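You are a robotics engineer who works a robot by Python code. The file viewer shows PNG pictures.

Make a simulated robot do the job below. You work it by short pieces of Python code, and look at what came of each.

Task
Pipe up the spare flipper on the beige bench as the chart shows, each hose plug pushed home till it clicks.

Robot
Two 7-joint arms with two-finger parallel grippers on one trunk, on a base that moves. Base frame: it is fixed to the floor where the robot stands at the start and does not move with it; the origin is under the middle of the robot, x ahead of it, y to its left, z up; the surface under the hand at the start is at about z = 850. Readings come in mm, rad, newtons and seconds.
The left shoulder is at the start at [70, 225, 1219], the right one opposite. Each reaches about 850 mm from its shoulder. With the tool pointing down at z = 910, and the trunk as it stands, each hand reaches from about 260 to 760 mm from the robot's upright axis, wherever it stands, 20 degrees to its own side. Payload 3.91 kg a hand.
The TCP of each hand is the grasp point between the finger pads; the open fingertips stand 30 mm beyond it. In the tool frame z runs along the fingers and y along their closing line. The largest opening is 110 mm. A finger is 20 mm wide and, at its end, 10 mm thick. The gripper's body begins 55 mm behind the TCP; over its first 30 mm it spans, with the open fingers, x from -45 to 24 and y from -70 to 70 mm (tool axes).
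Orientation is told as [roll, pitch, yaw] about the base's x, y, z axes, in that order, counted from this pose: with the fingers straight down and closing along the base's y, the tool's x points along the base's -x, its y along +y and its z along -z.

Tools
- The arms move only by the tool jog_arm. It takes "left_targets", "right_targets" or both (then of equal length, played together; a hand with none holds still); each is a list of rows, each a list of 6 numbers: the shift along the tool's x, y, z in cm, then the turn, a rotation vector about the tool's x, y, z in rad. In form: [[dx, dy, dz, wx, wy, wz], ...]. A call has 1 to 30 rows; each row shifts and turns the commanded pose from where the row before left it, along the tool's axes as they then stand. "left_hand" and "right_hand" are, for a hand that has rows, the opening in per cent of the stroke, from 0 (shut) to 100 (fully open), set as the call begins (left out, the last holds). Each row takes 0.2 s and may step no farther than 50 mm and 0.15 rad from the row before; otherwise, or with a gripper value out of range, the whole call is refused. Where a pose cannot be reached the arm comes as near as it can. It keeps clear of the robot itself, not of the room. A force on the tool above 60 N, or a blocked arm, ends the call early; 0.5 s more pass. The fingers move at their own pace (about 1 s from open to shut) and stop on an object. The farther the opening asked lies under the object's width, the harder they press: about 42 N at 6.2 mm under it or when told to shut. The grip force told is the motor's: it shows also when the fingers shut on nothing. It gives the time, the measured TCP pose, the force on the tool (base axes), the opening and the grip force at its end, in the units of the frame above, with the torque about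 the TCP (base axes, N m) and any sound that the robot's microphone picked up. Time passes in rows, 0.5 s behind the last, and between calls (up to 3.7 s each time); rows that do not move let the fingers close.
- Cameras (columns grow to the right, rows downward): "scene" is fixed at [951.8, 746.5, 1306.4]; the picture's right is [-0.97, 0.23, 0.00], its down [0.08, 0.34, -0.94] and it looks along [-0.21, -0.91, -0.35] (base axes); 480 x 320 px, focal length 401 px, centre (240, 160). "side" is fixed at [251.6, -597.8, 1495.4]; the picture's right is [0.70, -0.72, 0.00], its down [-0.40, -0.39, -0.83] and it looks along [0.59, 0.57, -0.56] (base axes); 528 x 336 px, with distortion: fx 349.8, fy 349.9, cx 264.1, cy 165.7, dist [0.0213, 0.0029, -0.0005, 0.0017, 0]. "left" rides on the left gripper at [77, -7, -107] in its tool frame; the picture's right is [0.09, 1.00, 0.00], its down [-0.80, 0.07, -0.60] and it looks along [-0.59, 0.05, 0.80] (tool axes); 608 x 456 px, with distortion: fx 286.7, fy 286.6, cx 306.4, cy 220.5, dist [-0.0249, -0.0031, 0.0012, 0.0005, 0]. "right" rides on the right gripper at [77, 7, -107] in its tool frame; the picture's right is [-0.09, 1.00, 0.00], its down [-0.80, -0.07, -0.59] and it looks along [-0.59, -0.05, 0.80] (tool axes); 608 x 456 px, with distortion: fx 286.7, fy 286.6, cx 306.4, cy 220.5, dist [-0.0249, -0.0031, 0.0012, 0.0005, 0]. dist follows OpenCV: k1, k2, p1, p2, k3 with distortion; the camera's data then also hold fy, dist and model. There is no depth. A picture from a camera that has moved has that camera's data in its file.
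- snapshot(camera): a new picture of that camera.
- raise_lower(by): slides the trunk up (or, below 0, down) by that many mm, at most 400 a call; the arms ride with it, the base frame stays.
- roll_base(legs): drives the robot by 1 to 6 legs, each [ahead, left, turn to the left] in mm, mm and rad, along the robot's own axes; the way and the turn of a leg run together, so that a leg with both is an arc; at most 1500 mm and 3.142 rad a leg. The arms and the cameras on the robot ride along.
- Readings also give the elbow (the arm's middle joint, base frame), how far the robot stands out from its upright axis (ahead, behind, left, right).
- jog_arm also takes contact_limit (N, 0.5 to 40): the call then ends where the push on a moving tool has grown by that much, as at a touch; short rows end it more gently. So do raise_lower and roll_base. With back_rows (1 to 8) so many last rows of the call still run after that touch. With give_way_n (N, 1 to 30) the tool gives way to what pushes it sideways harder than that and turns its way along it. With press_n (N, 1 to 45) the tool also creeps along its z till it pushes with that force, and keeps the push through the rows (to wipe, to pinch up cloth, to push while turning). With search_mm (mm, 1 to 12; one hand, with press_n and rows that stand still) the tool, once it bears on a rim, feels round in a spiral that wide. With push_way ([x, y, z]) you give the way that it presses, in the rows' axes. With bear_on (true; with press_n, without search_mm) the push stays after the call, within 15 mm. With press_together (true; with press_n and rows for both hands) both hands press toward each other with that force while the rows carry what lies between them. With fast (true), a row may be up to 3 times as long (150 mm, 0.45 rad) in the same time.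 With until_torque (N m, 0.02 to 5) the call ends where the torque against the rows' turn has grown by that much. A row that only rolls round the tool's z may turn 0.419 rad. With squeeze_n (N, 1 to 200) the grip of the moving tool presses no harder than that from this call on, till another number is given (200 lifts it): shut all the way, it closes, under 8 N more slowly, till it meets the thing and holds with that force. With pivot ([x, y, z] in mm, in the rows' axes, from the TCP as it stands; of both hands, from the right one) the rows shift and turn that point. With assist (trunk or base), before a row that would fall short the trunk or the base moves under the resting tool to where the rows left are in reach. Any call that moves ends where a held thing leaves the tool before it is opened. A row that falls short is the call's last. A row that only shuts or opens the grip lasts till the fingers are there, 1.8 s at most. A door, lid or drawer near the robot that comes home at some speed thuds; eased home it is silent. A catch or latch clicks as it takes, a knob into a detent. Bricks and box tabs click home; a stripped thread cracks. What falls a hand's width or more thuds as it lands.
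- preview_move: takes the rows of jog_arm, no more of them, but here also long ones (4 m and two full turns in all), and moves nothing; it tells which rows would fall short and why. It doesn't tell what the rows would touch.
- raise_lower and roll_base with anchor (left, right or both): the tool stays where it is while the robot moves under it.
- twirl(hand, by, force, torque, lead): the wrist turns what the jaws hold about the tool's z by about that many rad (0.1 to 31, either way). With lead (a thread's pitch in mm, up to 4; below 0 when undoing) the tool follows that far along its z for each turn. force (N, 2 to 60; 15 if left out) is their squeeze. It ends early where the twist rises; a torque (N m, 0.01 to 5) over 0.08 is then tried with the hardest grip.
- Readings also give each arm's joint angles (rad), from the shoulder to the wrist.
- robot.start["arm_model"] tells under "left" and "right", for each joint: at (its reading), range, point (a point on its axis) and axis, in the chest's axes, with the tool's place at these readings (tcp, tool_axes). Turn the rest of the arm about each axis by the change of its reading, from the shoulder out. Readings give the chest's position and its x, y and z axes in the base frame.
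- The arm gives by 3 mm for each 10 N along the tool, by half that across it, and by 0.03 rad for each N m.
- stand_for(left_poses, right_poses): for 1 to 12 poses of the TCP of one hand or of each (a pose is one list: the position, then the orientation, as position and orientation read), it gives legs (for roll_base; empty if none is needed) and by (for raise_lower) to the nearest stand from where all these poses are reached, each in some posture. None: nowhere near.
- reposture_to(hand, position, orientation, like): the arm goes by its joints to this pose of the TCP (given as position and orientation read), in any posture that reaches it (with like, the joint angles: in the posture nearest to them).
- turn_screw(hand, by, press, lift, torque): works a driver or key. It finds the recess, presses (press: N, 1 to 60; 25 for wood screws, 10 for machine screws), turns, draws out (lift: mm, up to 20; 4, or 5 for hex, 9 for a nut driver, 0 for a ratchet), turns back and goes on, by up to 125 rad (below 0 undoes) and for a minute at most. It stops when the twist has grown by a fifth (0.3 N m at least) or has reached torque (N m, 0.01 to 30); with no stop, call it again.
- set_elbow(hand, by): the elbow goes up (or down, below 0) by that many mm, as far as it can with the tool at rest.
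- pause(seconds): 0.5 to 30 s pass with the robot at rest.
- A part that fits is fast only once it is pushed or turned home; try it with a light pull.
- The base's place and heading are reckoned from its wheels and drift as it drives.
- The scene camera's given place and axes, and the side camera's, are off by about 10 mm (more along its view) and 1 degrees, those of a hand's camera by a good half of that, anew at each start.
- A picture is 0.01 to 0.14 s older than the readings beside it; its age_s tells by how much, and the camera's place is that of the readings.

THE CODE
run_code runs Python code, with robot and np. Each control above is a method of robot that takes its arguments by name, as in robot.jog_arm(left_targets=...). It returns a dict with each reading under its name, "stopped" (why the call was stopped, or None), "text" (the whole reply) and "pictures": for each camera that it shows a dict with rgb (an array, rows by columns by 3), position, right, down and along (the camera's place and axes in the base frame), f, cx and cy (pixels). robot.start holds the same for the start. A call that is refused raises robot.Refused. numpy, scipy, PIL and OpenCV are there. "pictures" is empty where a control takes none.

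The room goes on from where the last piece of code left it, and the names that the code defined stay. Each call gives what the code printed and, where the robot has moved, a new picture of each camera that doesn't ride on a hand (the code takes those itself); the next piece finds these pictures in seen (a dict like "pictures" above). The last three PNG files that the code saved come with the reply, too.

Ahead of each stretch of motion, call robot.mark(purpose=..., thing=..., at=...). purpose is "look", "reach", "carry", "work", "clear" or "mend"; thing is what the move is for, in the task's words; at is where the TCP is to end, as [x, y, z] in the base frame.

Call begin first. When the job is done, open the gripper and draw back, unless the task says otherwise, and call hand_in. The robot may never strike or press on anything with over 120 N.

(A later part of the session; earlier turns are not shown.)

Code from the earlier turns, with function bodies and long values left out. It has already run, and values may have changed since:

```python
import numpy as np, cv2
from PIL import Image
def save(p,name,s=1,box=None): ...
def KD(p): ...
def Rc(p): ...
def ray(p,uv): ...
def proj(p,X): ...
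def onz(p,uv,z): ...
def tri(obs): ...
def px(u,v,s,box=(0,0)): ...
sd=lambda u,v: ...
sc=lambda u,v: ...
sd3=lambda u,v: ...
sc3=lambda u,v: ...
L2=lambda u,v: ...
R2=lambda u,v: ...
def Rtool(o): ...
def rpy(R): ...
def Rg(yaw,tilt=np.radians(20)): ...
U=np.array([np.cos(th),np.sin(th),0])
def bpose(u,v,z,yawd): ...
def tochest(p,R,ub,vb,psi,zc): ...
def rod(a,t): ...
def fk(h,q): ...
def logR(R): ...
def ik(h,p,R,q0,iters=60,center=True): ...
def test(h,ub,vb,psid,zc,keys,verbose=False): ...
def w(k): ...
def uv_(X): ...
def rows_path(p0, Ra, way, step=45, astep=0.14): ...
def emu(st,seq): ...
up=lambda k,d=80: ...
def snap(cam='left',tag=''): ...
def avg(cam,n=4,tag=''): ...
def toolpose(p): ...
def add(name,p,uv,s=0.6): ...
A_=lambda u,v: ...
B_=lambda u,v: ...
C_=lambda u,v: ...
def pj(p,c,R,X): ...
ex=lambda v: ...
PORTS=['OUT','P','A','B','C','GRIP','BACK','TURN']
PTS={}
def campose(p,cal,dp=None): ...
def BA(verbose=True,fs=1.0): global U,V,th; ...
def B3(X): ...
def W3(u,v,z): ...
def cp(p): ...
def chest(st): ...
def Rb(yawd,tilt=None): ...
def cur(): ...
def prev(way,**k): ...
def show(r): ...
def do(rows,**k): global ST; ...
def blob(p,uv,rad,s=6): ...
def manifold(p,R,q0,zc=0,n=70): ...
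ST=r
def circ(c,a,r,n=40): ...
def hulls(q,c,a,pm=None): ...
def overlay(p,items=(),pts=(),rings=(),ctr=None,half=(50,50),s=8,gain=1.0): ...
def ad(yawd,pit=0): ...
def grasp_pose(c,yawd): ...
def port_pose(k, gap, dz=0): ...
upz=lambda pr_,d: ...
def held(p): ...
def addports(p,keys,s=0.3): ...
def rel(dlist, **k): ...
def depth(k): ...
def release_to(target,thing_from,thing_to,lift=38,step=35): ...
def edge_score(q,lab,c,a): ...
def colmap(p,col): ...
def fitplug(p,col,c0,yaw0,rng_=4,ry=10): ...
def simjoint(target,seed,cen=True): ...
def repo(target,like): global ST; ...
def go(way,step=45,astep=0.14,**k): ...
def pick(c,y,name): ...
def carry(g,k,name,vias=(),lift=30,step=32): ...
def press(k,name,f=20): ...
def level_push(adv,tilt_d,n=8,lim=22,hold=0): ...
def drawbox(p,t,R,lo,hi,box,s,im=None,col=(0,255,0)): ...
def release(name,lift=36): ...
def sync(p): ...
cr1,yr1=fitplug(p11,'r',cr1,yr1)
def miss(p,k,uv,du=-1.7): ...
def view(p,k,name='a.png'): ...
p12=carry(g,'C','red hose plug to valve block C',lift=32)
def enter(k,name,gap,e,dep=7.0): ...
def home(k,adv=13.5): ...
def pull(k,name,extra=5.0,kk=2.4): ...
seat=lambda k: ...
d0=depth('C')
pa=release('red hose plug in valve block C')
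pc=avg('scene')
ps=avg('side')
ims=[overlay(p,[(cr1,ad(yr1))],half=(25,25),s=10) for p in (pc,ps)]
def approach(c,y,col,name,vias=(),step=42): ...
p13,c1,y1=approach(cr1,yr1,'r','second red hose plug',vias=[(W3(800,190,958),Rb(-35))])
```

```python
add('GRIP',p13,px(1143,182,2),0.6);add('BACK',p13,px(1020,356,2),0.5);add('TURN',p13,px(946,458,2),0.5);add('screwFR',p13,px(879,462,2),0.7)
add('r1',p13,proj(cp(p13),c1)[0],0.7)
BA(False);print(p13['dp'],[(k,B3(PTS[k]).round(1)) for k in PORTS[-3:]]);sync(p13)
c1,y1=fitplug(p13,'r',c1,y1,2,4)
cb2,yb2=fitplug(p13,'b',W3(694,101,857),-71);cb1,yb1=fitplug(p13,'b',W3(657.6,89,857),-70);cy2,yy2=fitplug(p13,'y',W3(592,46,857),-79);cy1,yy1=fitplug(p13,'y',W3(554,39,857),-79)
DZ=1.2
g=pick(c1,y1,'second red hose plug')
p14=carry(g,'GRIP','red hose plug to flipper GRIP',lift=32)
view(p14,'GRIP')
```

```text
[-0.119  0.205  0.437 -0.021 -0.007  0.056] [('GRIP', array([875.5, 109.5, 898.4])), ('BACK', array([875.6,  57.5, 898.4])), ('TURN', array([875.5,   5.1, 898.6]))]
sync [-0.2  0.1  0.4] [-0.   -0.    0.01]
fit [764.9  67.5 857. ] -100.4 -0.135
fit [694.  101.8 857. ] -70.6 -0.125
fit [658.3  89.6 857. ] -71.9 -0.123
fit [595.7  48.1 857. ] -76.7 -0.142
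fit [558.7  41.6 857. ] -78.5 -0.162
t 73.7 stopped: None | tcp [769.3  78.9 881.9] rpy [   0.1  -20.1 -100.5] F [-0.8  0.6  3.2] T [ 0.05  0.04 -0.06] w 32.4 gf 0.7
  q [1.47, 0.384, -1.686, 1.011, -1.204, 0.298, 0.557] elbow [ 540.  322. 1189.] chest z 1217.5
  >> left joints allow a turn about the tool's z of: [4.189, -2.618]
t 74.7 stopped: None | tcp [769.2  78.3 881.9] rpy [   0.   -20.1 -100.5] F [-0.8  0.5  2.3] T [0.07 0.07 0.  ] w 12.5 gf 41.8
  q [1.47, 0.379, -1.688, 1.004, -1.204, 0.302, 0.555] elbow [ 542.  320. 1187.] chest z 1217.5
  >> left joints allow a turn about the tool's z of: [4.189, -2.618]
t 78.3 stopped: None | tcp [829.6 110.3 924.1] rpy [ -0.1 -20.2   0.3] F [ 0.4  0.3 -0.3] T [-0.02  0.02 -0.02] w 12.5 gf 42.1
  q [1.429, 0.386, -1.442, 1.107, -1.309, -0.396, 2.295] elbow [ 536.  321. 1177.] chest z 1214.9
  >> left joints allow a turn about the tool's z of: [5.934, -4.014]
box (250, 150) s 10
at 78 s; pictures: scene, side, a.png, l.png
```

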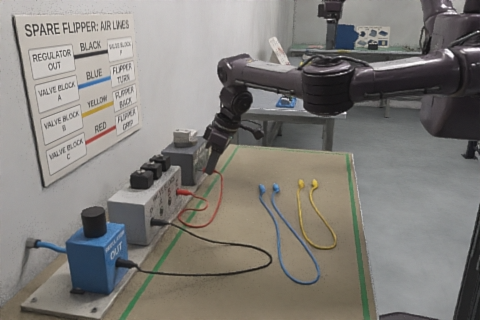

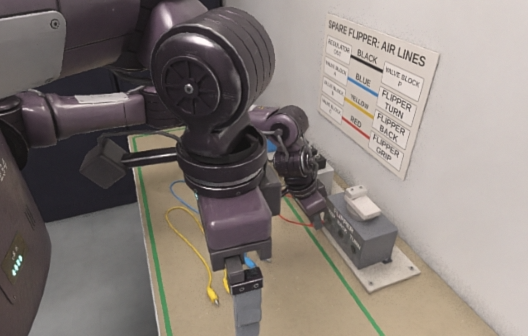

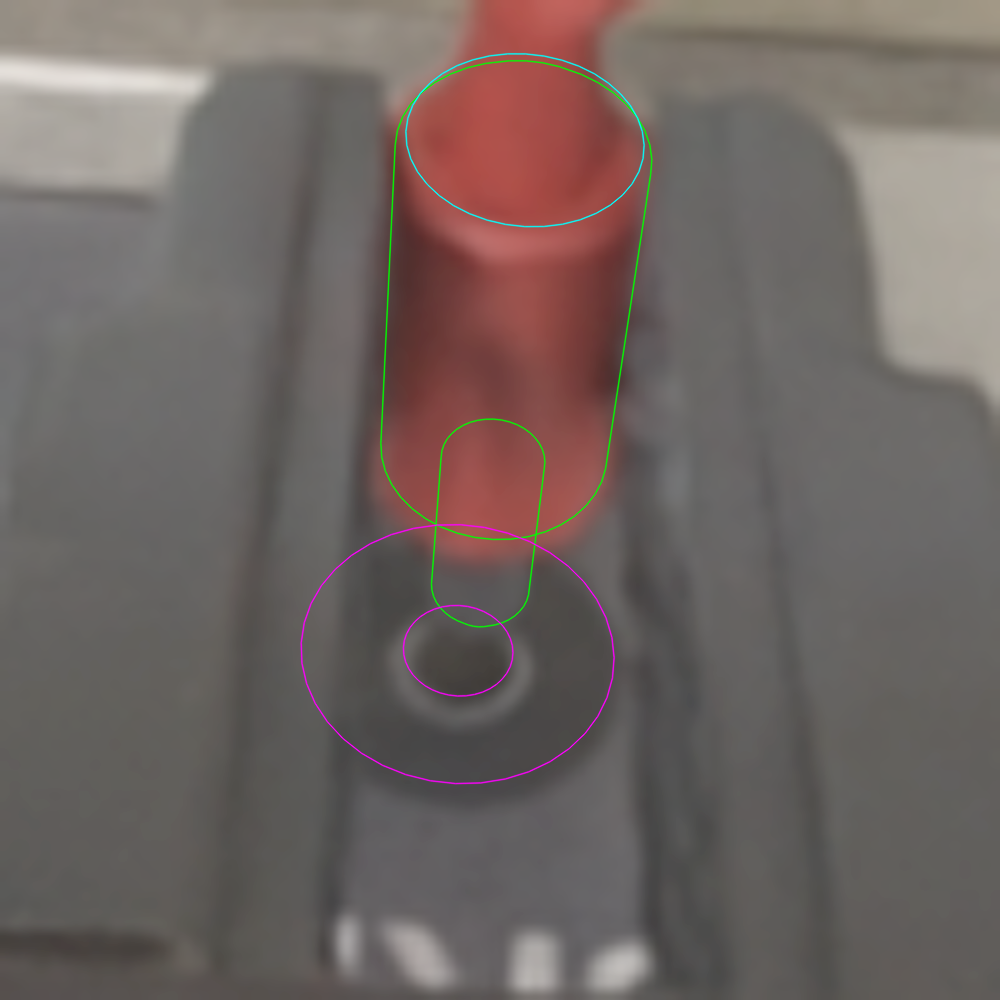

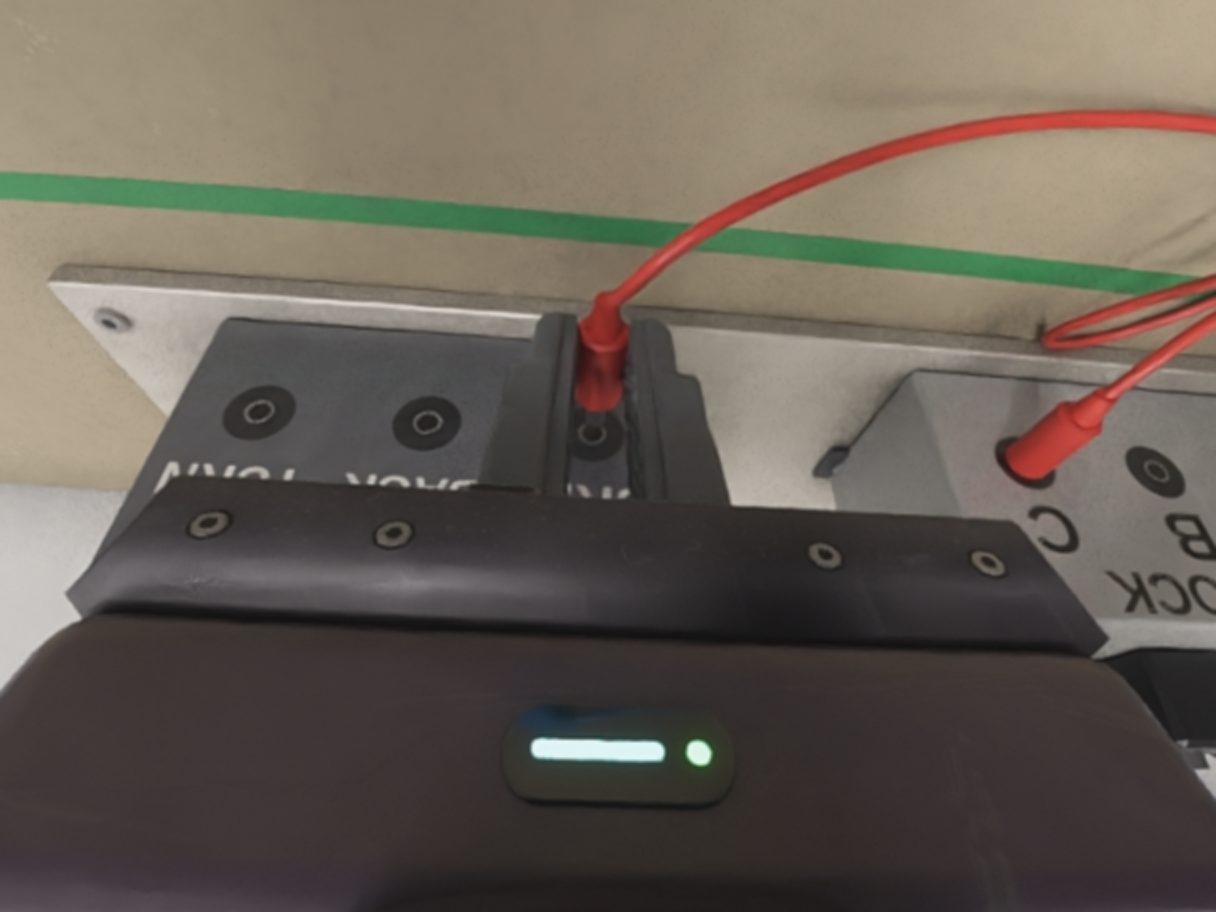

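```python
add('GRIP',p14,px(461,666,10,(250,150)),0.3);add('BACK',p14,px(428,422,2),0.4);add('TURN',p14,px(259,412,2),0.4);add('screwFR',p14,px(111,321,2),0.7);add('B',p14,px(1156,471,2),0.5)
BA(False);print(p14['dp'],[(k,B3(PTS[k]).round(1)) for k in PORTS[-3:]])
gap,e=miss(p14,'GRIP',px(461,666,10,(250,150)),-1.3);sync(p14)
assert np.abs(e).max()<3
r=enter('GRIP','red hose plug into flipper GRIP',gap-1,e)
if not r['stopped']: r=home('GRIP')
```

```text
[-0.77   0.15  -0.363  0.032  0.063 -0.044] [('GRIP', array([875.7, 109. , 898.6])), ('BACK', array([875.8,  57.1, 898.7])), ('TURN', array([875.7,   5. , 898.9]))]
gap 6.3 miss v,z [-0.65  0.79] axis [1.    0.005 0.003]
sync [-1.   0.6 -1. ] [-0.15 -0.2   0.33]
t 79.8 stopped: None | tcp [841.1 108.7 924.9] rpy [ -0.1 -20.    0.1] F [-3.5 -0.5 -0.8] T [0.02 0.13 0.  ] w 12.5 gf 41.6
  q [1.435, 0.349, -1.459, 1.021, -1.283, -0.374, 2.246] elbow [ 541.  311. 1183.] chest z 1220.7
  >> left joints allow a turn about the tool's z of: [5.76, -0.873]
depth [ 4.2 -0.2  0.7]
t 82.0 stopped: None | tcp [850.2 109.  924.3] rpy [  0.3 -20.1  -0.3] F [-11.8   0.    1. ] T [0.01 0.29 0.08] w 12.5 gf 42.0
  q [1.44, 0.312, -1.468, 0.942, -1.264, -0.36, 2.196] elbow [ 540.  298. 1185.] chest z 1221.3
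  >> left joints allow a turn about the tool's z of: [5.76, -3.84]
  >> heard: snap
depth [13.3 -0.1  0.2]
at 82 s; pictures: scene, side
```

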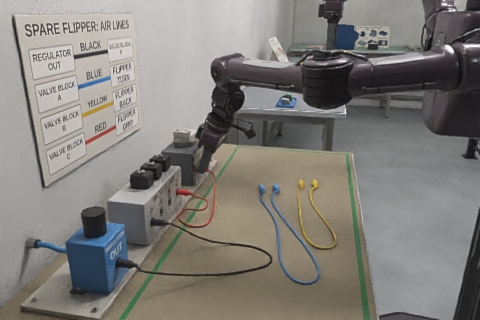

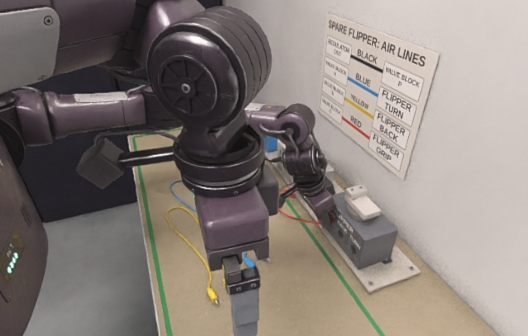

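```python
def check(k,name,kk=2.0):
    d0=depth(k);pull(k,name,5.5,kk)
    assert B3(ST['left_contact_force'])[0]>3.0 and abs(depth(k)[0]-d0[0])<1.6
check('GRIP','red hose plug in flipper GRIP')
pa=release('red hose plug in flipper GRIP');save(pa,'b.png',2);sync(pa)
p15,c1,y1=approach(cb2,yb2,'b','blue hose plug',vias=[(W3(770,112,955),Rb(-30))])
```

```text
t 83.4 stopped: None | tcp [849.7 108.9 923.8] rpy [  0.2 -21.1  -0.1] F [ 6.4 -0.4 -1. ] T [ 0.01 -0.06 -0.03] w 12.5 gf 42.2
  q [1.433, 0.344, -1.459, 1.009, -1.258, -0.386, 2.224] elbow [ 541.  308. 1182.] chest z 1220.6
  >> left joints allow a turn about the tool's z of: [5.76, -3.84]
depth [13.3 -0.1  0.2] -> [13.2 -0.1  0.4]
t 85.9 stopped: None | tcp [835.7 110.1 960.2] rpy [  0.4 -20.1  -0.4] F [-0.3 -0.6 -0.7] T [-0.   -0.02  0.03] w 32.5 gf 0.1
  q [1.491, 0.37, -1.45, 1.082, -1.356, -0.358, 2.295] elbow [ 543.  317. 1202.] chest z 1222.5
  >> left joints allow a turn about the tool's z of: [5.76, -0.698]
sync [1.5 1.5 0.5] [ 0.3  -0.08 -0.17]
t 89.1 stopped: None | tcp [687.7 111.4 922.3] rpy [  0.  -20.1 -70.7] F [-0.3 -0.3 -1.1] T [ 0.05 -0.02 -0.01] w 32.5 gf 0.2
  q [1.456, 0.785, -1.562, 1.719, -1.166, -0.012, 1.328] elbow [ 487.  428. 1196.] chest z 1217.0
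  >> left joints allow a turn about the tool's z of: [4.712, -1.745]
sync [-1.6 -0.8 -2.3] [-0.03 -0.05 -0.11]
fit [692.3 100.7 857. ] -71.2 -0.149
box (251, 81) s 7
at 89 s; pictures: scene, side, b.png, l.png, a.png
```

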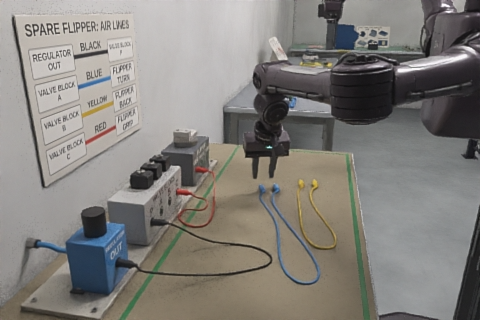

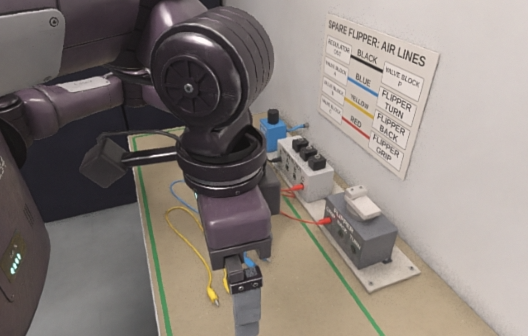

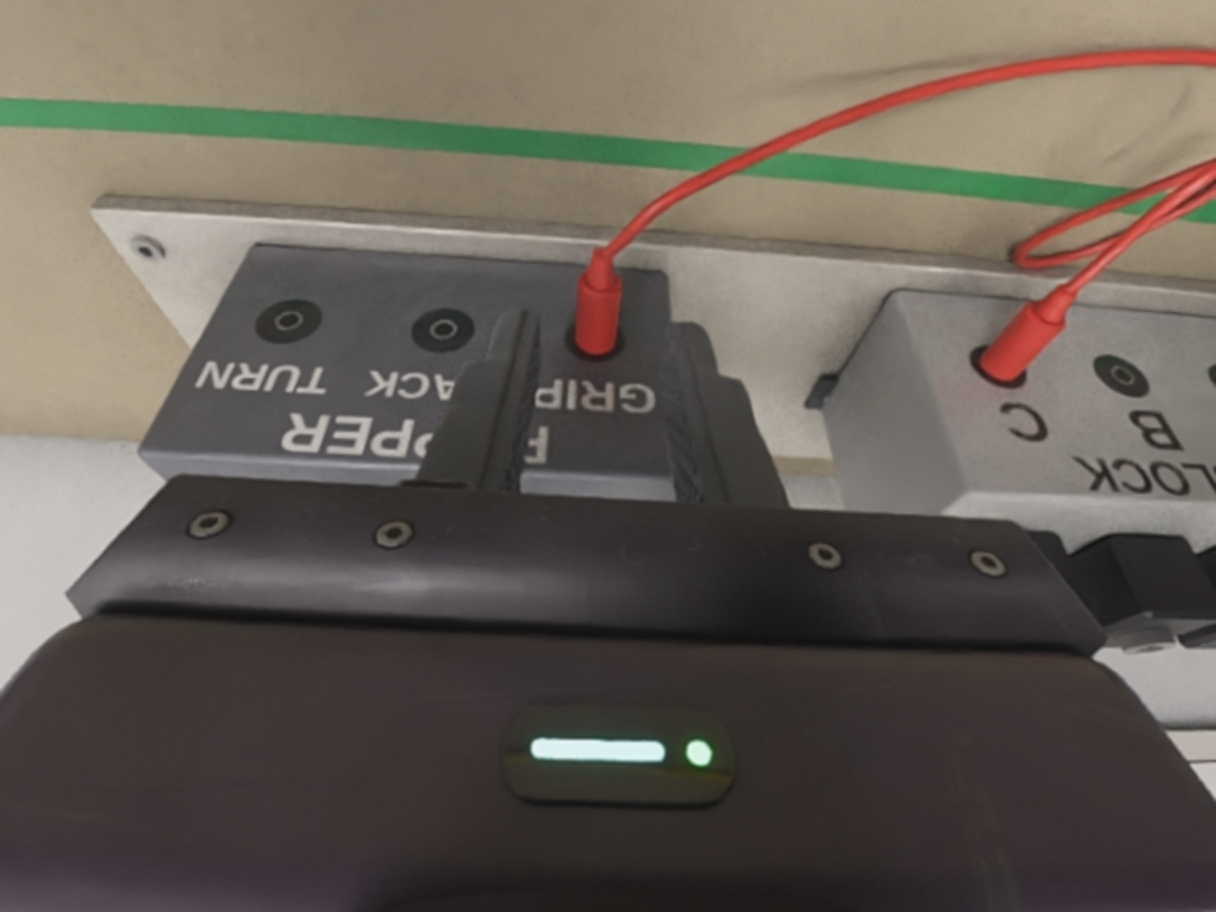

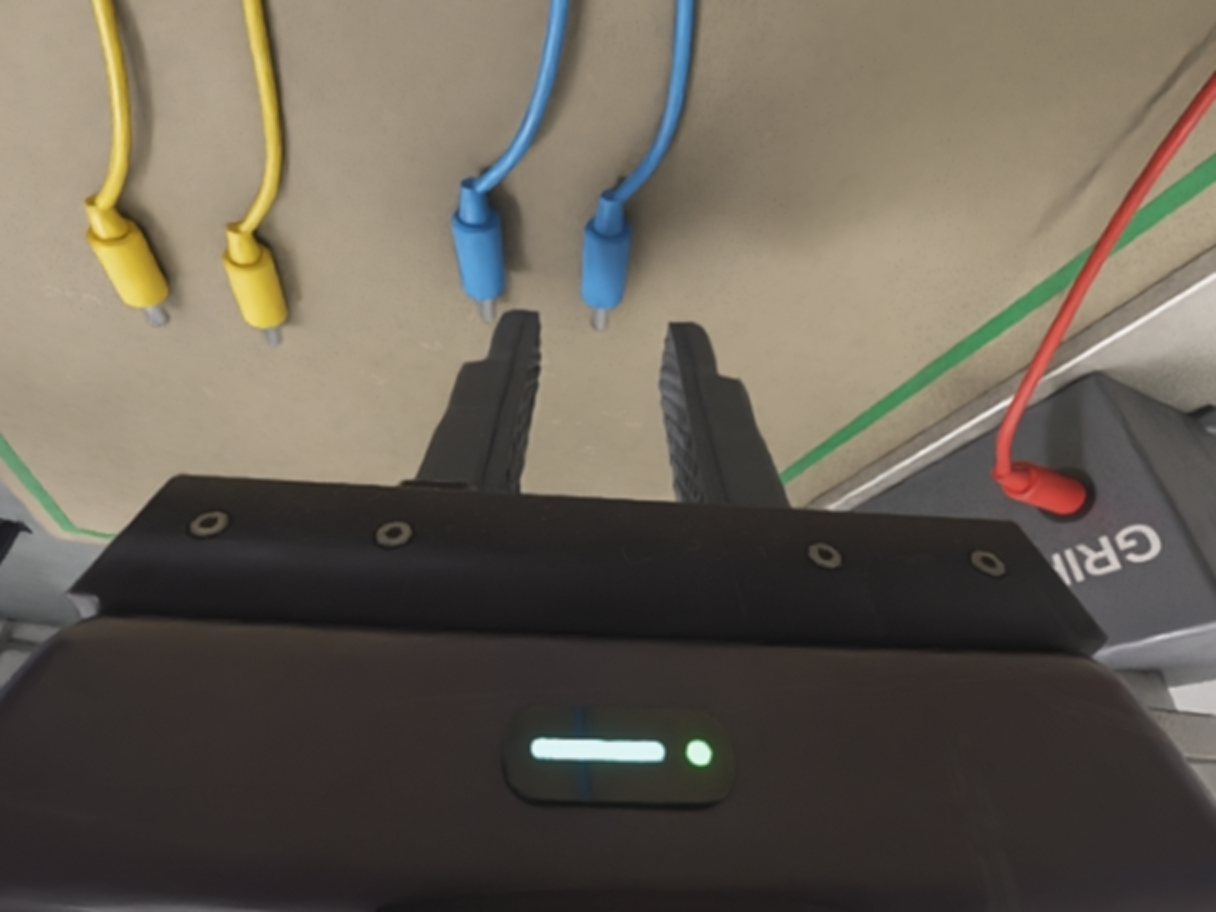

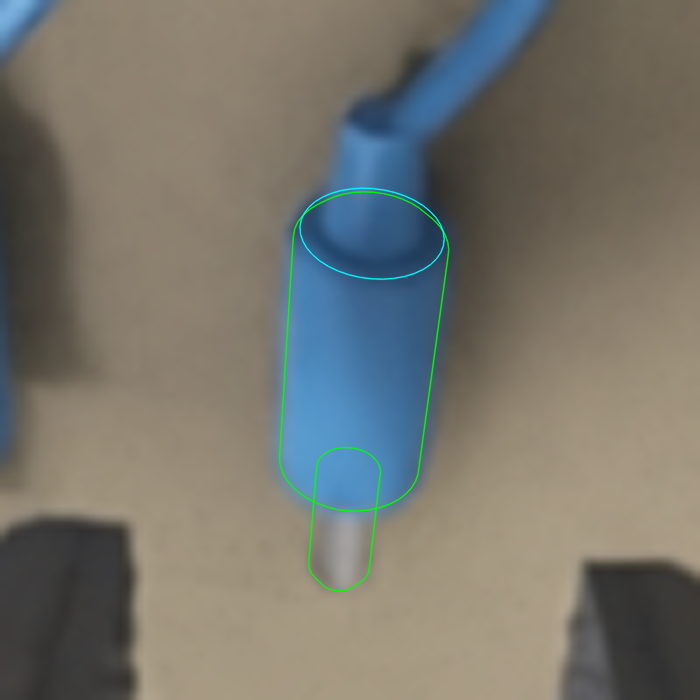

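```python
cb1,yb1=fitplug(p15,'b',cb1,yb1,2,4);cy2,yy2=fitplug(p15,'y',cy2,yy2,4,4);cy1,yy1=fitplug(p15,'y',cy1,yy1,4,4)
g=pick(c1,y1,'blue hose plug')
p16=carry(g,'A','blue hose plug to valve block A',vias=[(W3(748,322,936),Rb(-18))],lift=32,step=36)
view(p16,'A')
```

```text
fit [656.3  88.  857. ] -70.9 -0.142
fit [592.6  46.3 857. ] -79.6 -0.143
fit [555.5  40.4 857. ] -78.0 -0.147
t 90.3 stopped: None | tcp [690.  112.8 882.8] rpy [ -0.1 -20.2 -71.2] F [-0.1 -0.   1.6] T [ 0.02 -0.02  0.  ] w 32.5 gf 0.0
  q [1.393, 0.77, -1.613, 1.67, -1.079, -0.044, 1.265] elbow [ 487.  425. 1176.] chest z 1219.6
  >> left joints allow a turn about the tool's z of: [4.538, -1.92]
t 91.0 stopped: None | tcp [690.1 112.7 883. ] rpy [ -0.2 -20.2 -71.2] F [ 0.7 -0.5  0.2] T [-0.02  0.    0.  ] w 12.4 gf 41.9
  q [1.393, 0.77, -1.613, 1.669, -1.08, -0.044, 1.267] elbow [ 488.  424. 1179.] chest z 1219.5
  >> left joints allow a turn about the tool's z of: [4.538, -1.92]
t 94.1 stopped: None | tcp [829.5 359.7 927.9] rpy [  0.  -19.9   0.1] F [-0.5 -0.2 -0.2] T [ 0.01  0.   -0.02] w 12.4 gf 42.0
  q [1.452, 0.895, -1.518, 1.189, -1.173, -0.178, 1.902] elbow [ 468.  456. 1197.] chest z 1221.5
  >> left joints allow a turn about the tool's z of: [5.236, -1.222]
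box (250, 150) s 10
at 94 s; pictures: scene, side, a.png, l.png
```

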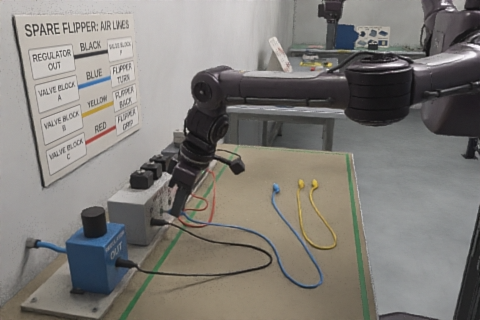

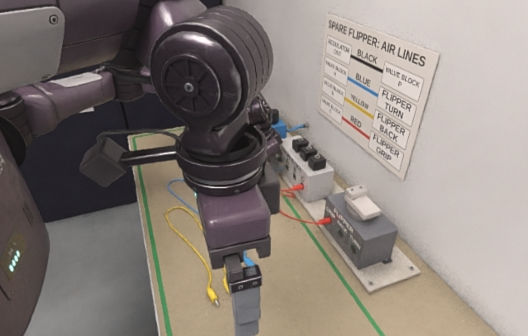

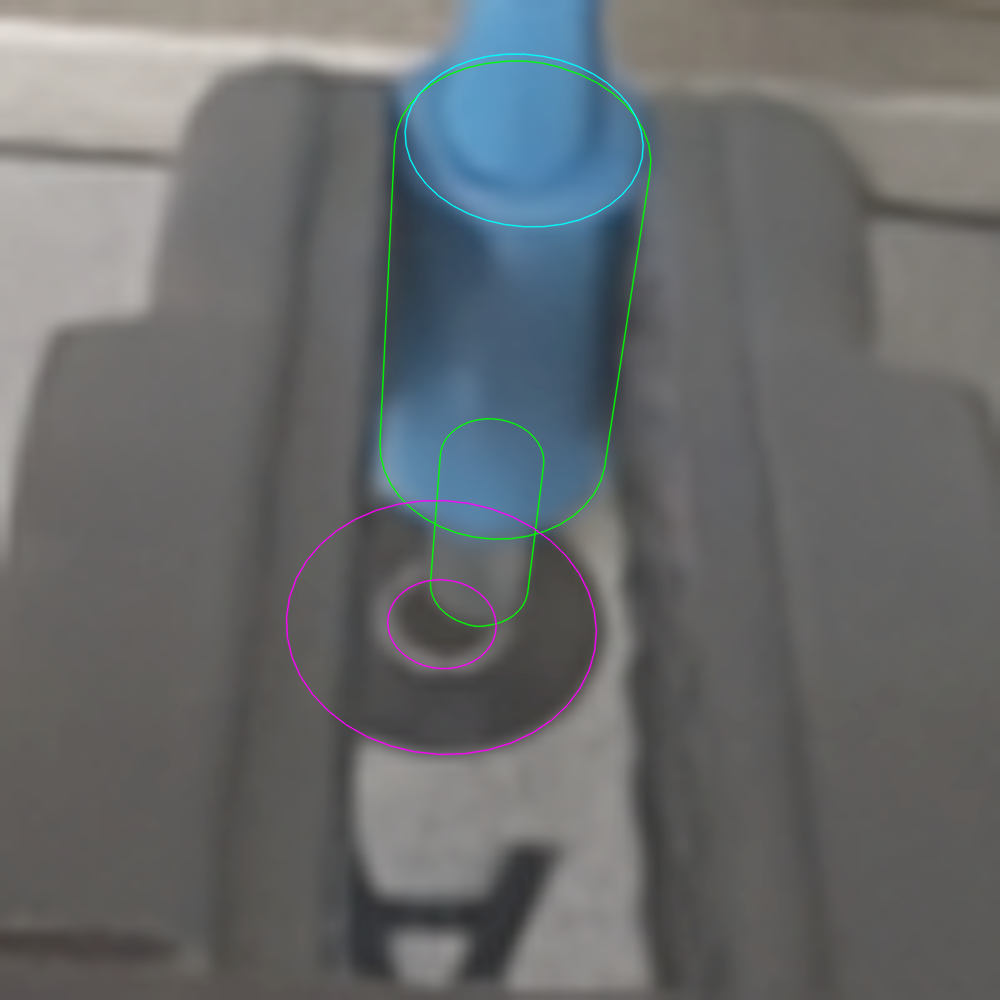

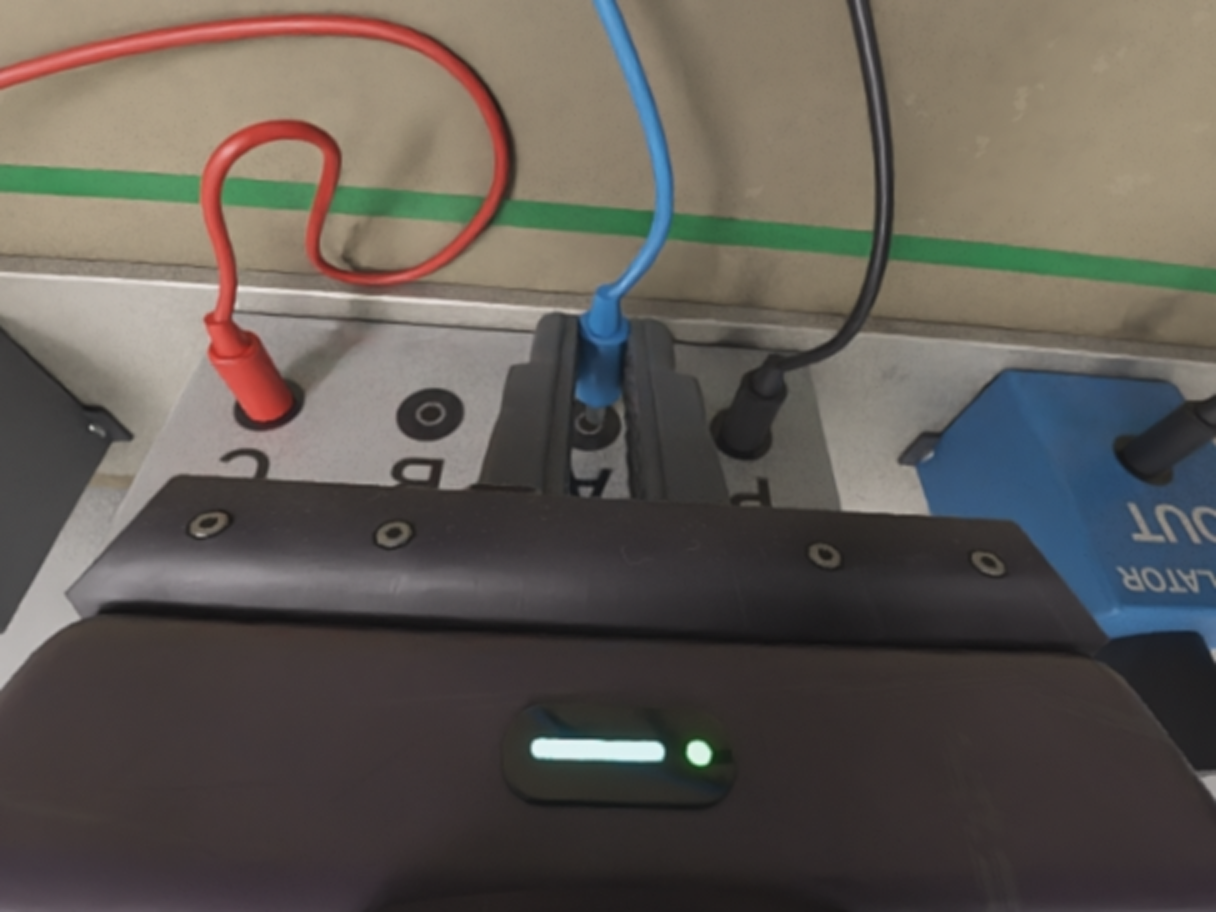

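```python
add('A',p16,px(446,621,10,(250,150)),0.3);add('B',p16,px(430,413,2),0.4)
BA(False);print(p16['dp'])
gap,e=miss(p16,'A',px(446,621,10,(250,150)),-1.7);sync(p16)
assert np.abs(e).max()<3
r=enter('A','blue hose plug into valve block A',gap+0.5,e)
if not r['stopped']: r=home('A')
```

```text
[ 0.401 -0.281 -0.064 -0.071  0.014  0.082]
gap 5.0 miss v,z [-1.76 -1.77] axis [ 1.     0.003 -0.001]
sync [-0.3  1.8  1.9] [0.01 0.03 0.16]
t 95.8 stopped: None | tcp [840.3 356.4 925.9] rpy [  0.3 -19.8   0.3] F [-2.2  0.7  1.2] T [0.01 0.03 0.05] w 12.4 gf 42.8
  q [1.456, 0.846, -1.522, 1.11, -1.171, -0.169, 1.878] elbow [ 477.  442. 1199.] chest z 1221.8
  >> left joints allow a turn about the tool's z of: [5.236, -1.222]
depth [ 3.4 -0.5  1.3]
t 97.9 stopped: None | tcp [847.9 356.4 925.8] rpy [  0.2 -19.9   0.1] F [-17.    0.2   5.4] T [0.07 0.37 0.14] w 12.4 gf 42.3
  q [1.454, 0.812, -1.525, 1.047, -1.164, -0.155, 1.848] elbow [ 484.  436. 1196.] chest z 1222.9
  >> left joints allow a turn about the tool's z of: [5.236, -1.396]
depth [11.  -0.7  1.3]
at 98 s; pictures: scene, side
```

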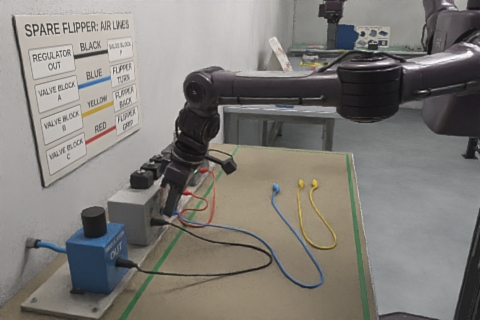

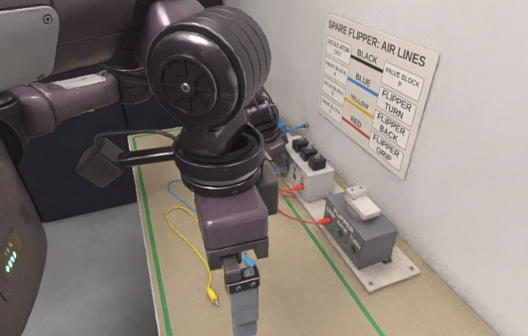

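```python
r=rel([(1.0,0,0.3),(1.0,0,0.3),(1.0,0,0.2),(0.7,0,0)],contact_limit=14);print(depth('A'))
```

```text
t 99.1 stopped: None | tcp [853.  355.9 924.5] rpy [  0.3 -19.7   0.1] F [-16.4   1.    3.6] T [0.04 0.42 0.05] w 12.3 gf 41.7
  q [1.457, 0.791, -1.527, 1.007, -1.166, -0.147, 1.834] elbow [ 487.  428. 1197.] chest z 1222.7
  >> left joints allow a turn about the tool's z of: [5.236, -1.396]
  >> heard: snap
[16.1 -1.1 -0.1]
at 99 s; pictures: scene, side
```

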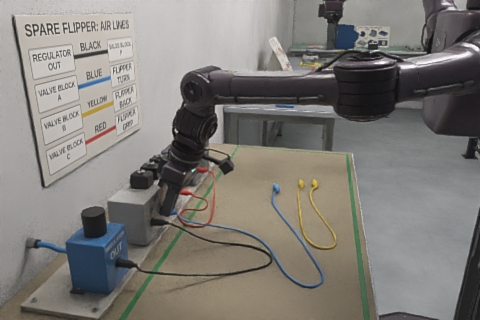

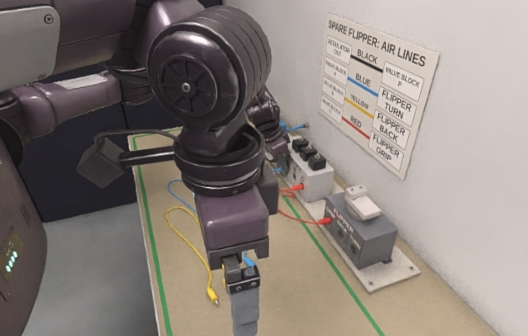

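```python
check('A','blue hose plug in valve block A',2.15)
pa=release('blue hose plug in valve block A');save(pa,'b.png',2);sync(pa)
p17,c1,y1=approach(cb1,yb1,'b','second blue hose plug',vias=[(W3(770,280,960),Rb(-22))])
```

```text
t 100.8 stopped: None | tcp [852.7 356.  924.1] rpy [  0.1 -21.3   0.4] F [ 6.3  0.7 -0.3] T [-0.04 -0.03 -0.08] w 12.4 gf 42.5
  q [1.447, 0.838, -1.513, 1.087, -1.141, -0.173, 1.859] elbow [ 479.  441. 1195.] chest z 1223.0
  >> left joints allow a turn about the tool's z of: [5.236, -1.222]
depth [16.1 -1.1 -0.1] -> [16.5 -1.   0.5]
t 103.2 stopped: None | tcp [838.  355.6 959.5] rpy [ -0.3 -20.2   0.1] F [ 0.7 -0.7  0.1] T [-0.01  0.03 -0.03] w 32.0 gf 0.0
  q [1.496, 0.876, -1.478, 1.159, -1.244, -0.173, 1.892] elbow [ 474.  451. 1208.] chest z 1222.6
  >> left joints allow a turn about the tool's z of: [5.236, -1.222]
sync [ 1.3  0.  -0.5] [-0.32 -0.16  0.06]
t 105.6 stopped: None | tcp [652.5  96.  922.7] rpy [  0.2 -19.5 -71.3] F [ 0.2 -0.5  0. ] T [ 0.03 -0.02  0.03] w 32.0 gf 0.0
  q [1.395, 0.798, -1.513, 1.847, -1.197, -0.094, 1.408] elbow [ 484.  434. 1188.] chest z 1222.4
  >> left joints allow a turn about the tool's z of: [4.712, -1.571]
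sync [ 0.4 -2.9 -2.3] [ 0.52  0.08 -0.36]
fit [657.8  88.  857. ] -71.4 -0.145
box (255, 80) s 7
at 106 s; pictures: scene, side, b.png, l.png, a.png
```

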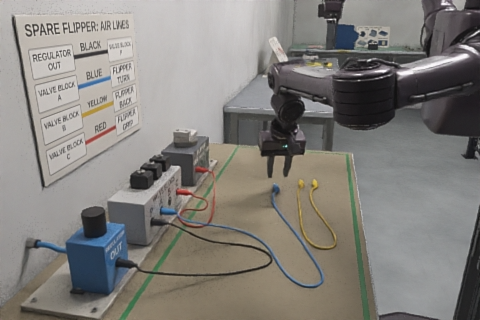

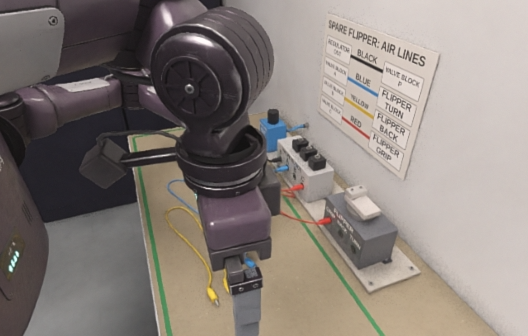

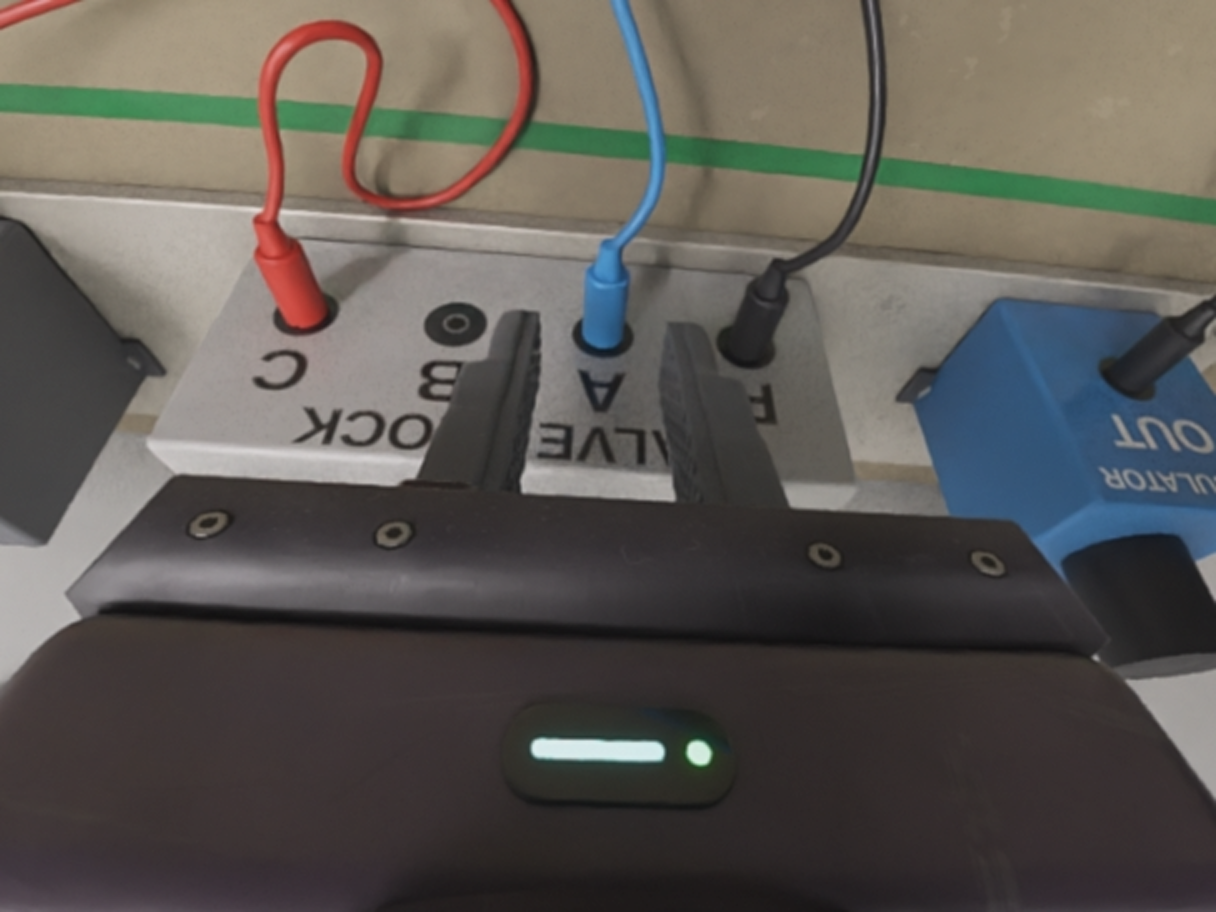

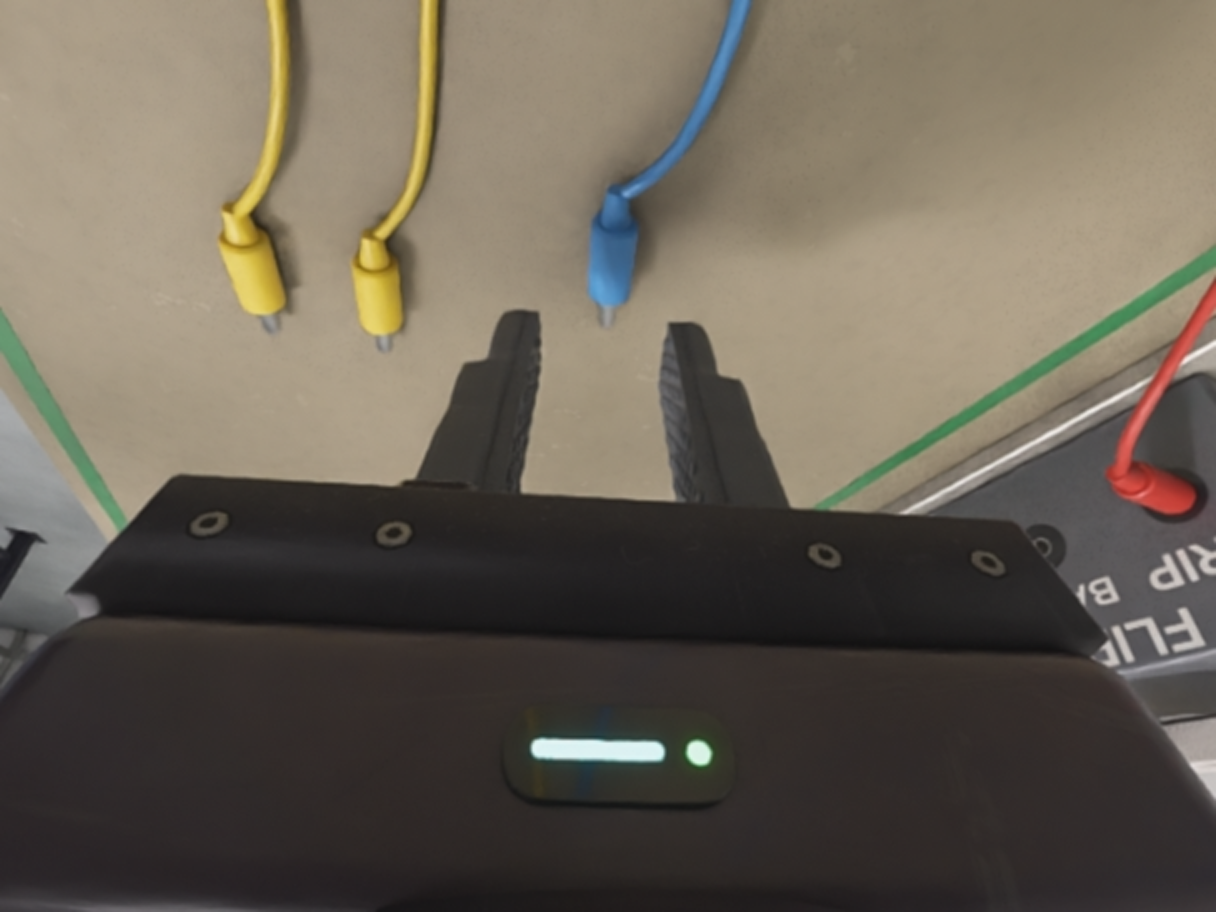

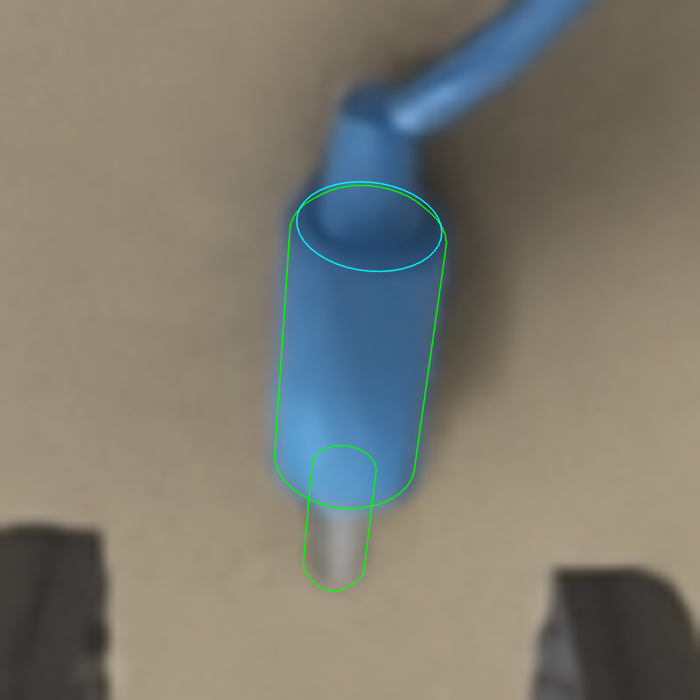

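```python
g=pick(c1,y1,'second blue hose plug')
p18=carry(g,'TURN','blue hose plug to flipper TURN',lift=32,step=32)
view(p18,'TURN')
```

```text
t 106.7 stopped: None | tcp [653.7  99.9 885.2] rpy [  0.1 -20.  -71.2] F [ 0.6  0.2 -0.1] T [ 0.04 -0.    0.  ] w 32.0 gf 0.0
  q [1.346, 0.801, -1.571, 1.81, -1.101, -0.126, 1.349] elbow [ 479.  434. 1170.] chest z 1220.9
  >> left joints allow a turn about the tool's z of: [4.712, -1.745]
t 107.5 stopped: None | tcp [653.7  99.7 885. ] rpy [ -0.2 -20.5 -71.1] F [-0.5  0.5  1. ] T [-0.01  0.    0.02] w 12.5 gf 41.6
  q [1.34, 0.808, -1.569, 1.812, -1.091, -0.122, 1.342] elbow [ 478.  435. 1172.] chest z 1221.0
  >> left joints allow a turn about the tool's z of: [4.712, -1.745]
t 111.0 stopped: None | tcp [828.8   6.8 928. ] rpy [ -0.2 -19.8   0.1] F [ 0.1 -0.4  0.2] T [-0.01  0.03 -0.01] w 12.5 gf 41.9
  q [1.461, 0.073, -1.494, 0.834, -1.292, -0.377, 2.34] elbow [ 549.  227. 1188.] chest z 1220.3
  >> left joints allow a turn about the tool's z of: [5.934, -3.316]
box (250, 150) s 10
at 111 s; pictures: scene, side, a.png, l.png
```

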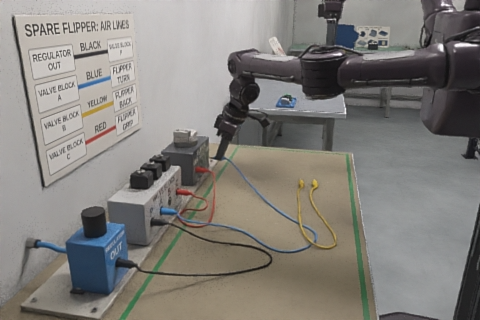

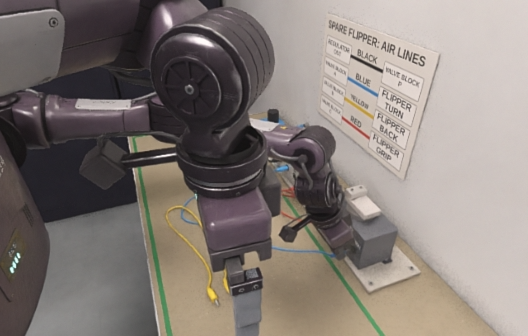

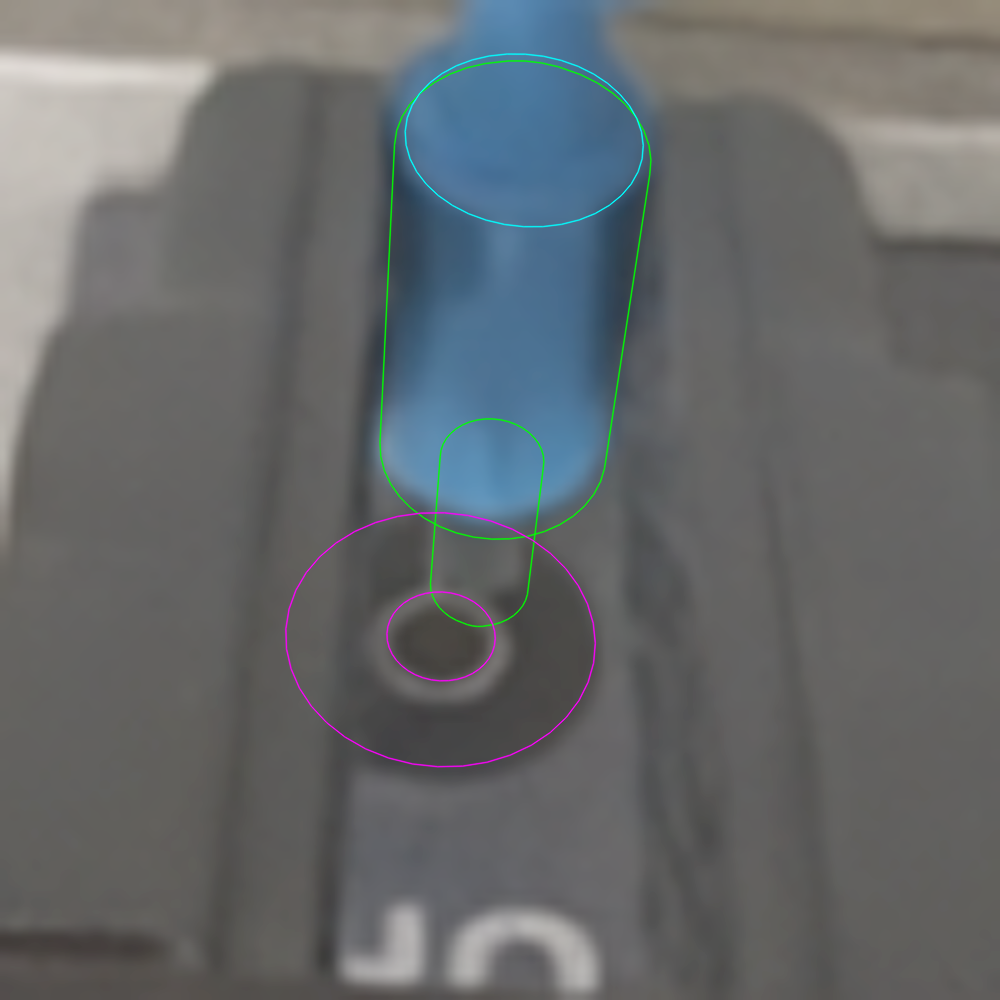

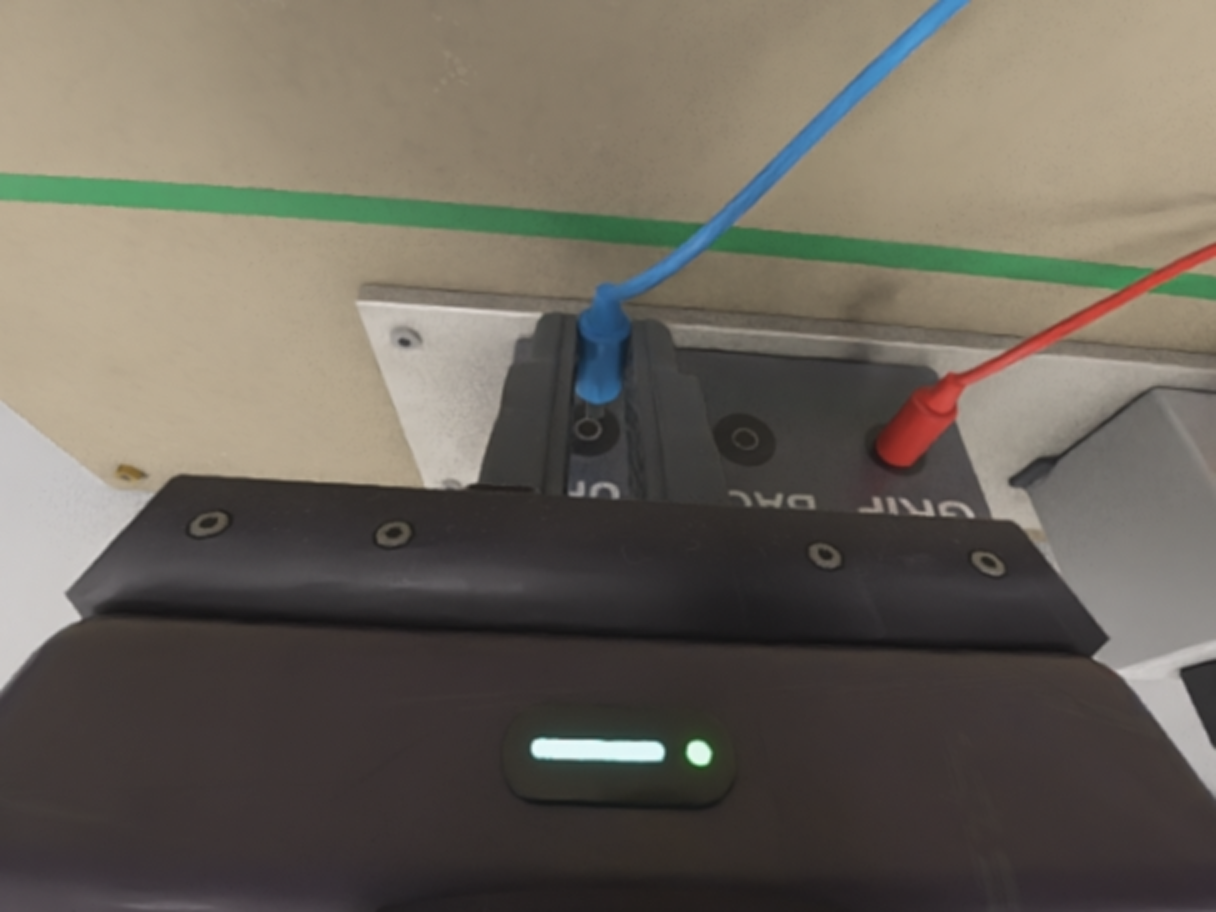

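```python
add('TURN',p18,px(442,645,10,(250,150)),0.3);add('BACK',p18,px(744,439,2),0.4);add('screwFR',p18,px(404,340,2),0.7)
BA(False);print(p18['dp'],[(k,B3(PTS[k]).round(1)) for k in PORTS[-3:]])
gap,e=miss(p18,'TURN',px(442,645,10,(250,150)),-1.5);sync(p18)
e[2]+=1.9;print(e)
assert np.abs(e).max()<3
r=enter('TURN','blue hose plug into flipper TURN',gap+0.5,e)
p19=avg('left');view(p19,'TURN')
pc=avg('scene');save(pc,'b.png',8,box=(200,140,360,300))
```

```text
[-0.404  0.39  -0.272  0.097  0.042  0.028] [('GRIP', array([875.9, 108.7, 898.7])), ('BACK', array([876. ,  56.7, 898.7])), ('TURN', array([875.7,   4.9, 899.1]))]
gap 7.0 miss v,z [-1.84 -1.27] axis [ 1.     0.    -0.002]
sync [-1.9  2.3  1.3] [-0.23  0.12  0.02]
[ 0.    -1.843  0.629]
t 112.7 stopped: None | tcp [843.5   5.  926.5] rpy [ -0.2 -19.7   0.1] F [-3.  -0.5 -0.7] T [0.01 0.13 0.01] w 12.5 gf 41.8
  q [1.473, 0.01, -1.503, 0.693, -1.269, -0.342, 2.265] elbow [ 545.  211. 1193.] chest z 1219.7
  >> left joints allow a turn about the tool's z of: [5.934, -3.142]
depth [ 6.5 -0.1  1.6]
box (250, 150) s 10
at 113 s; pictures: scene, side, a.png, l.png, b.png
```

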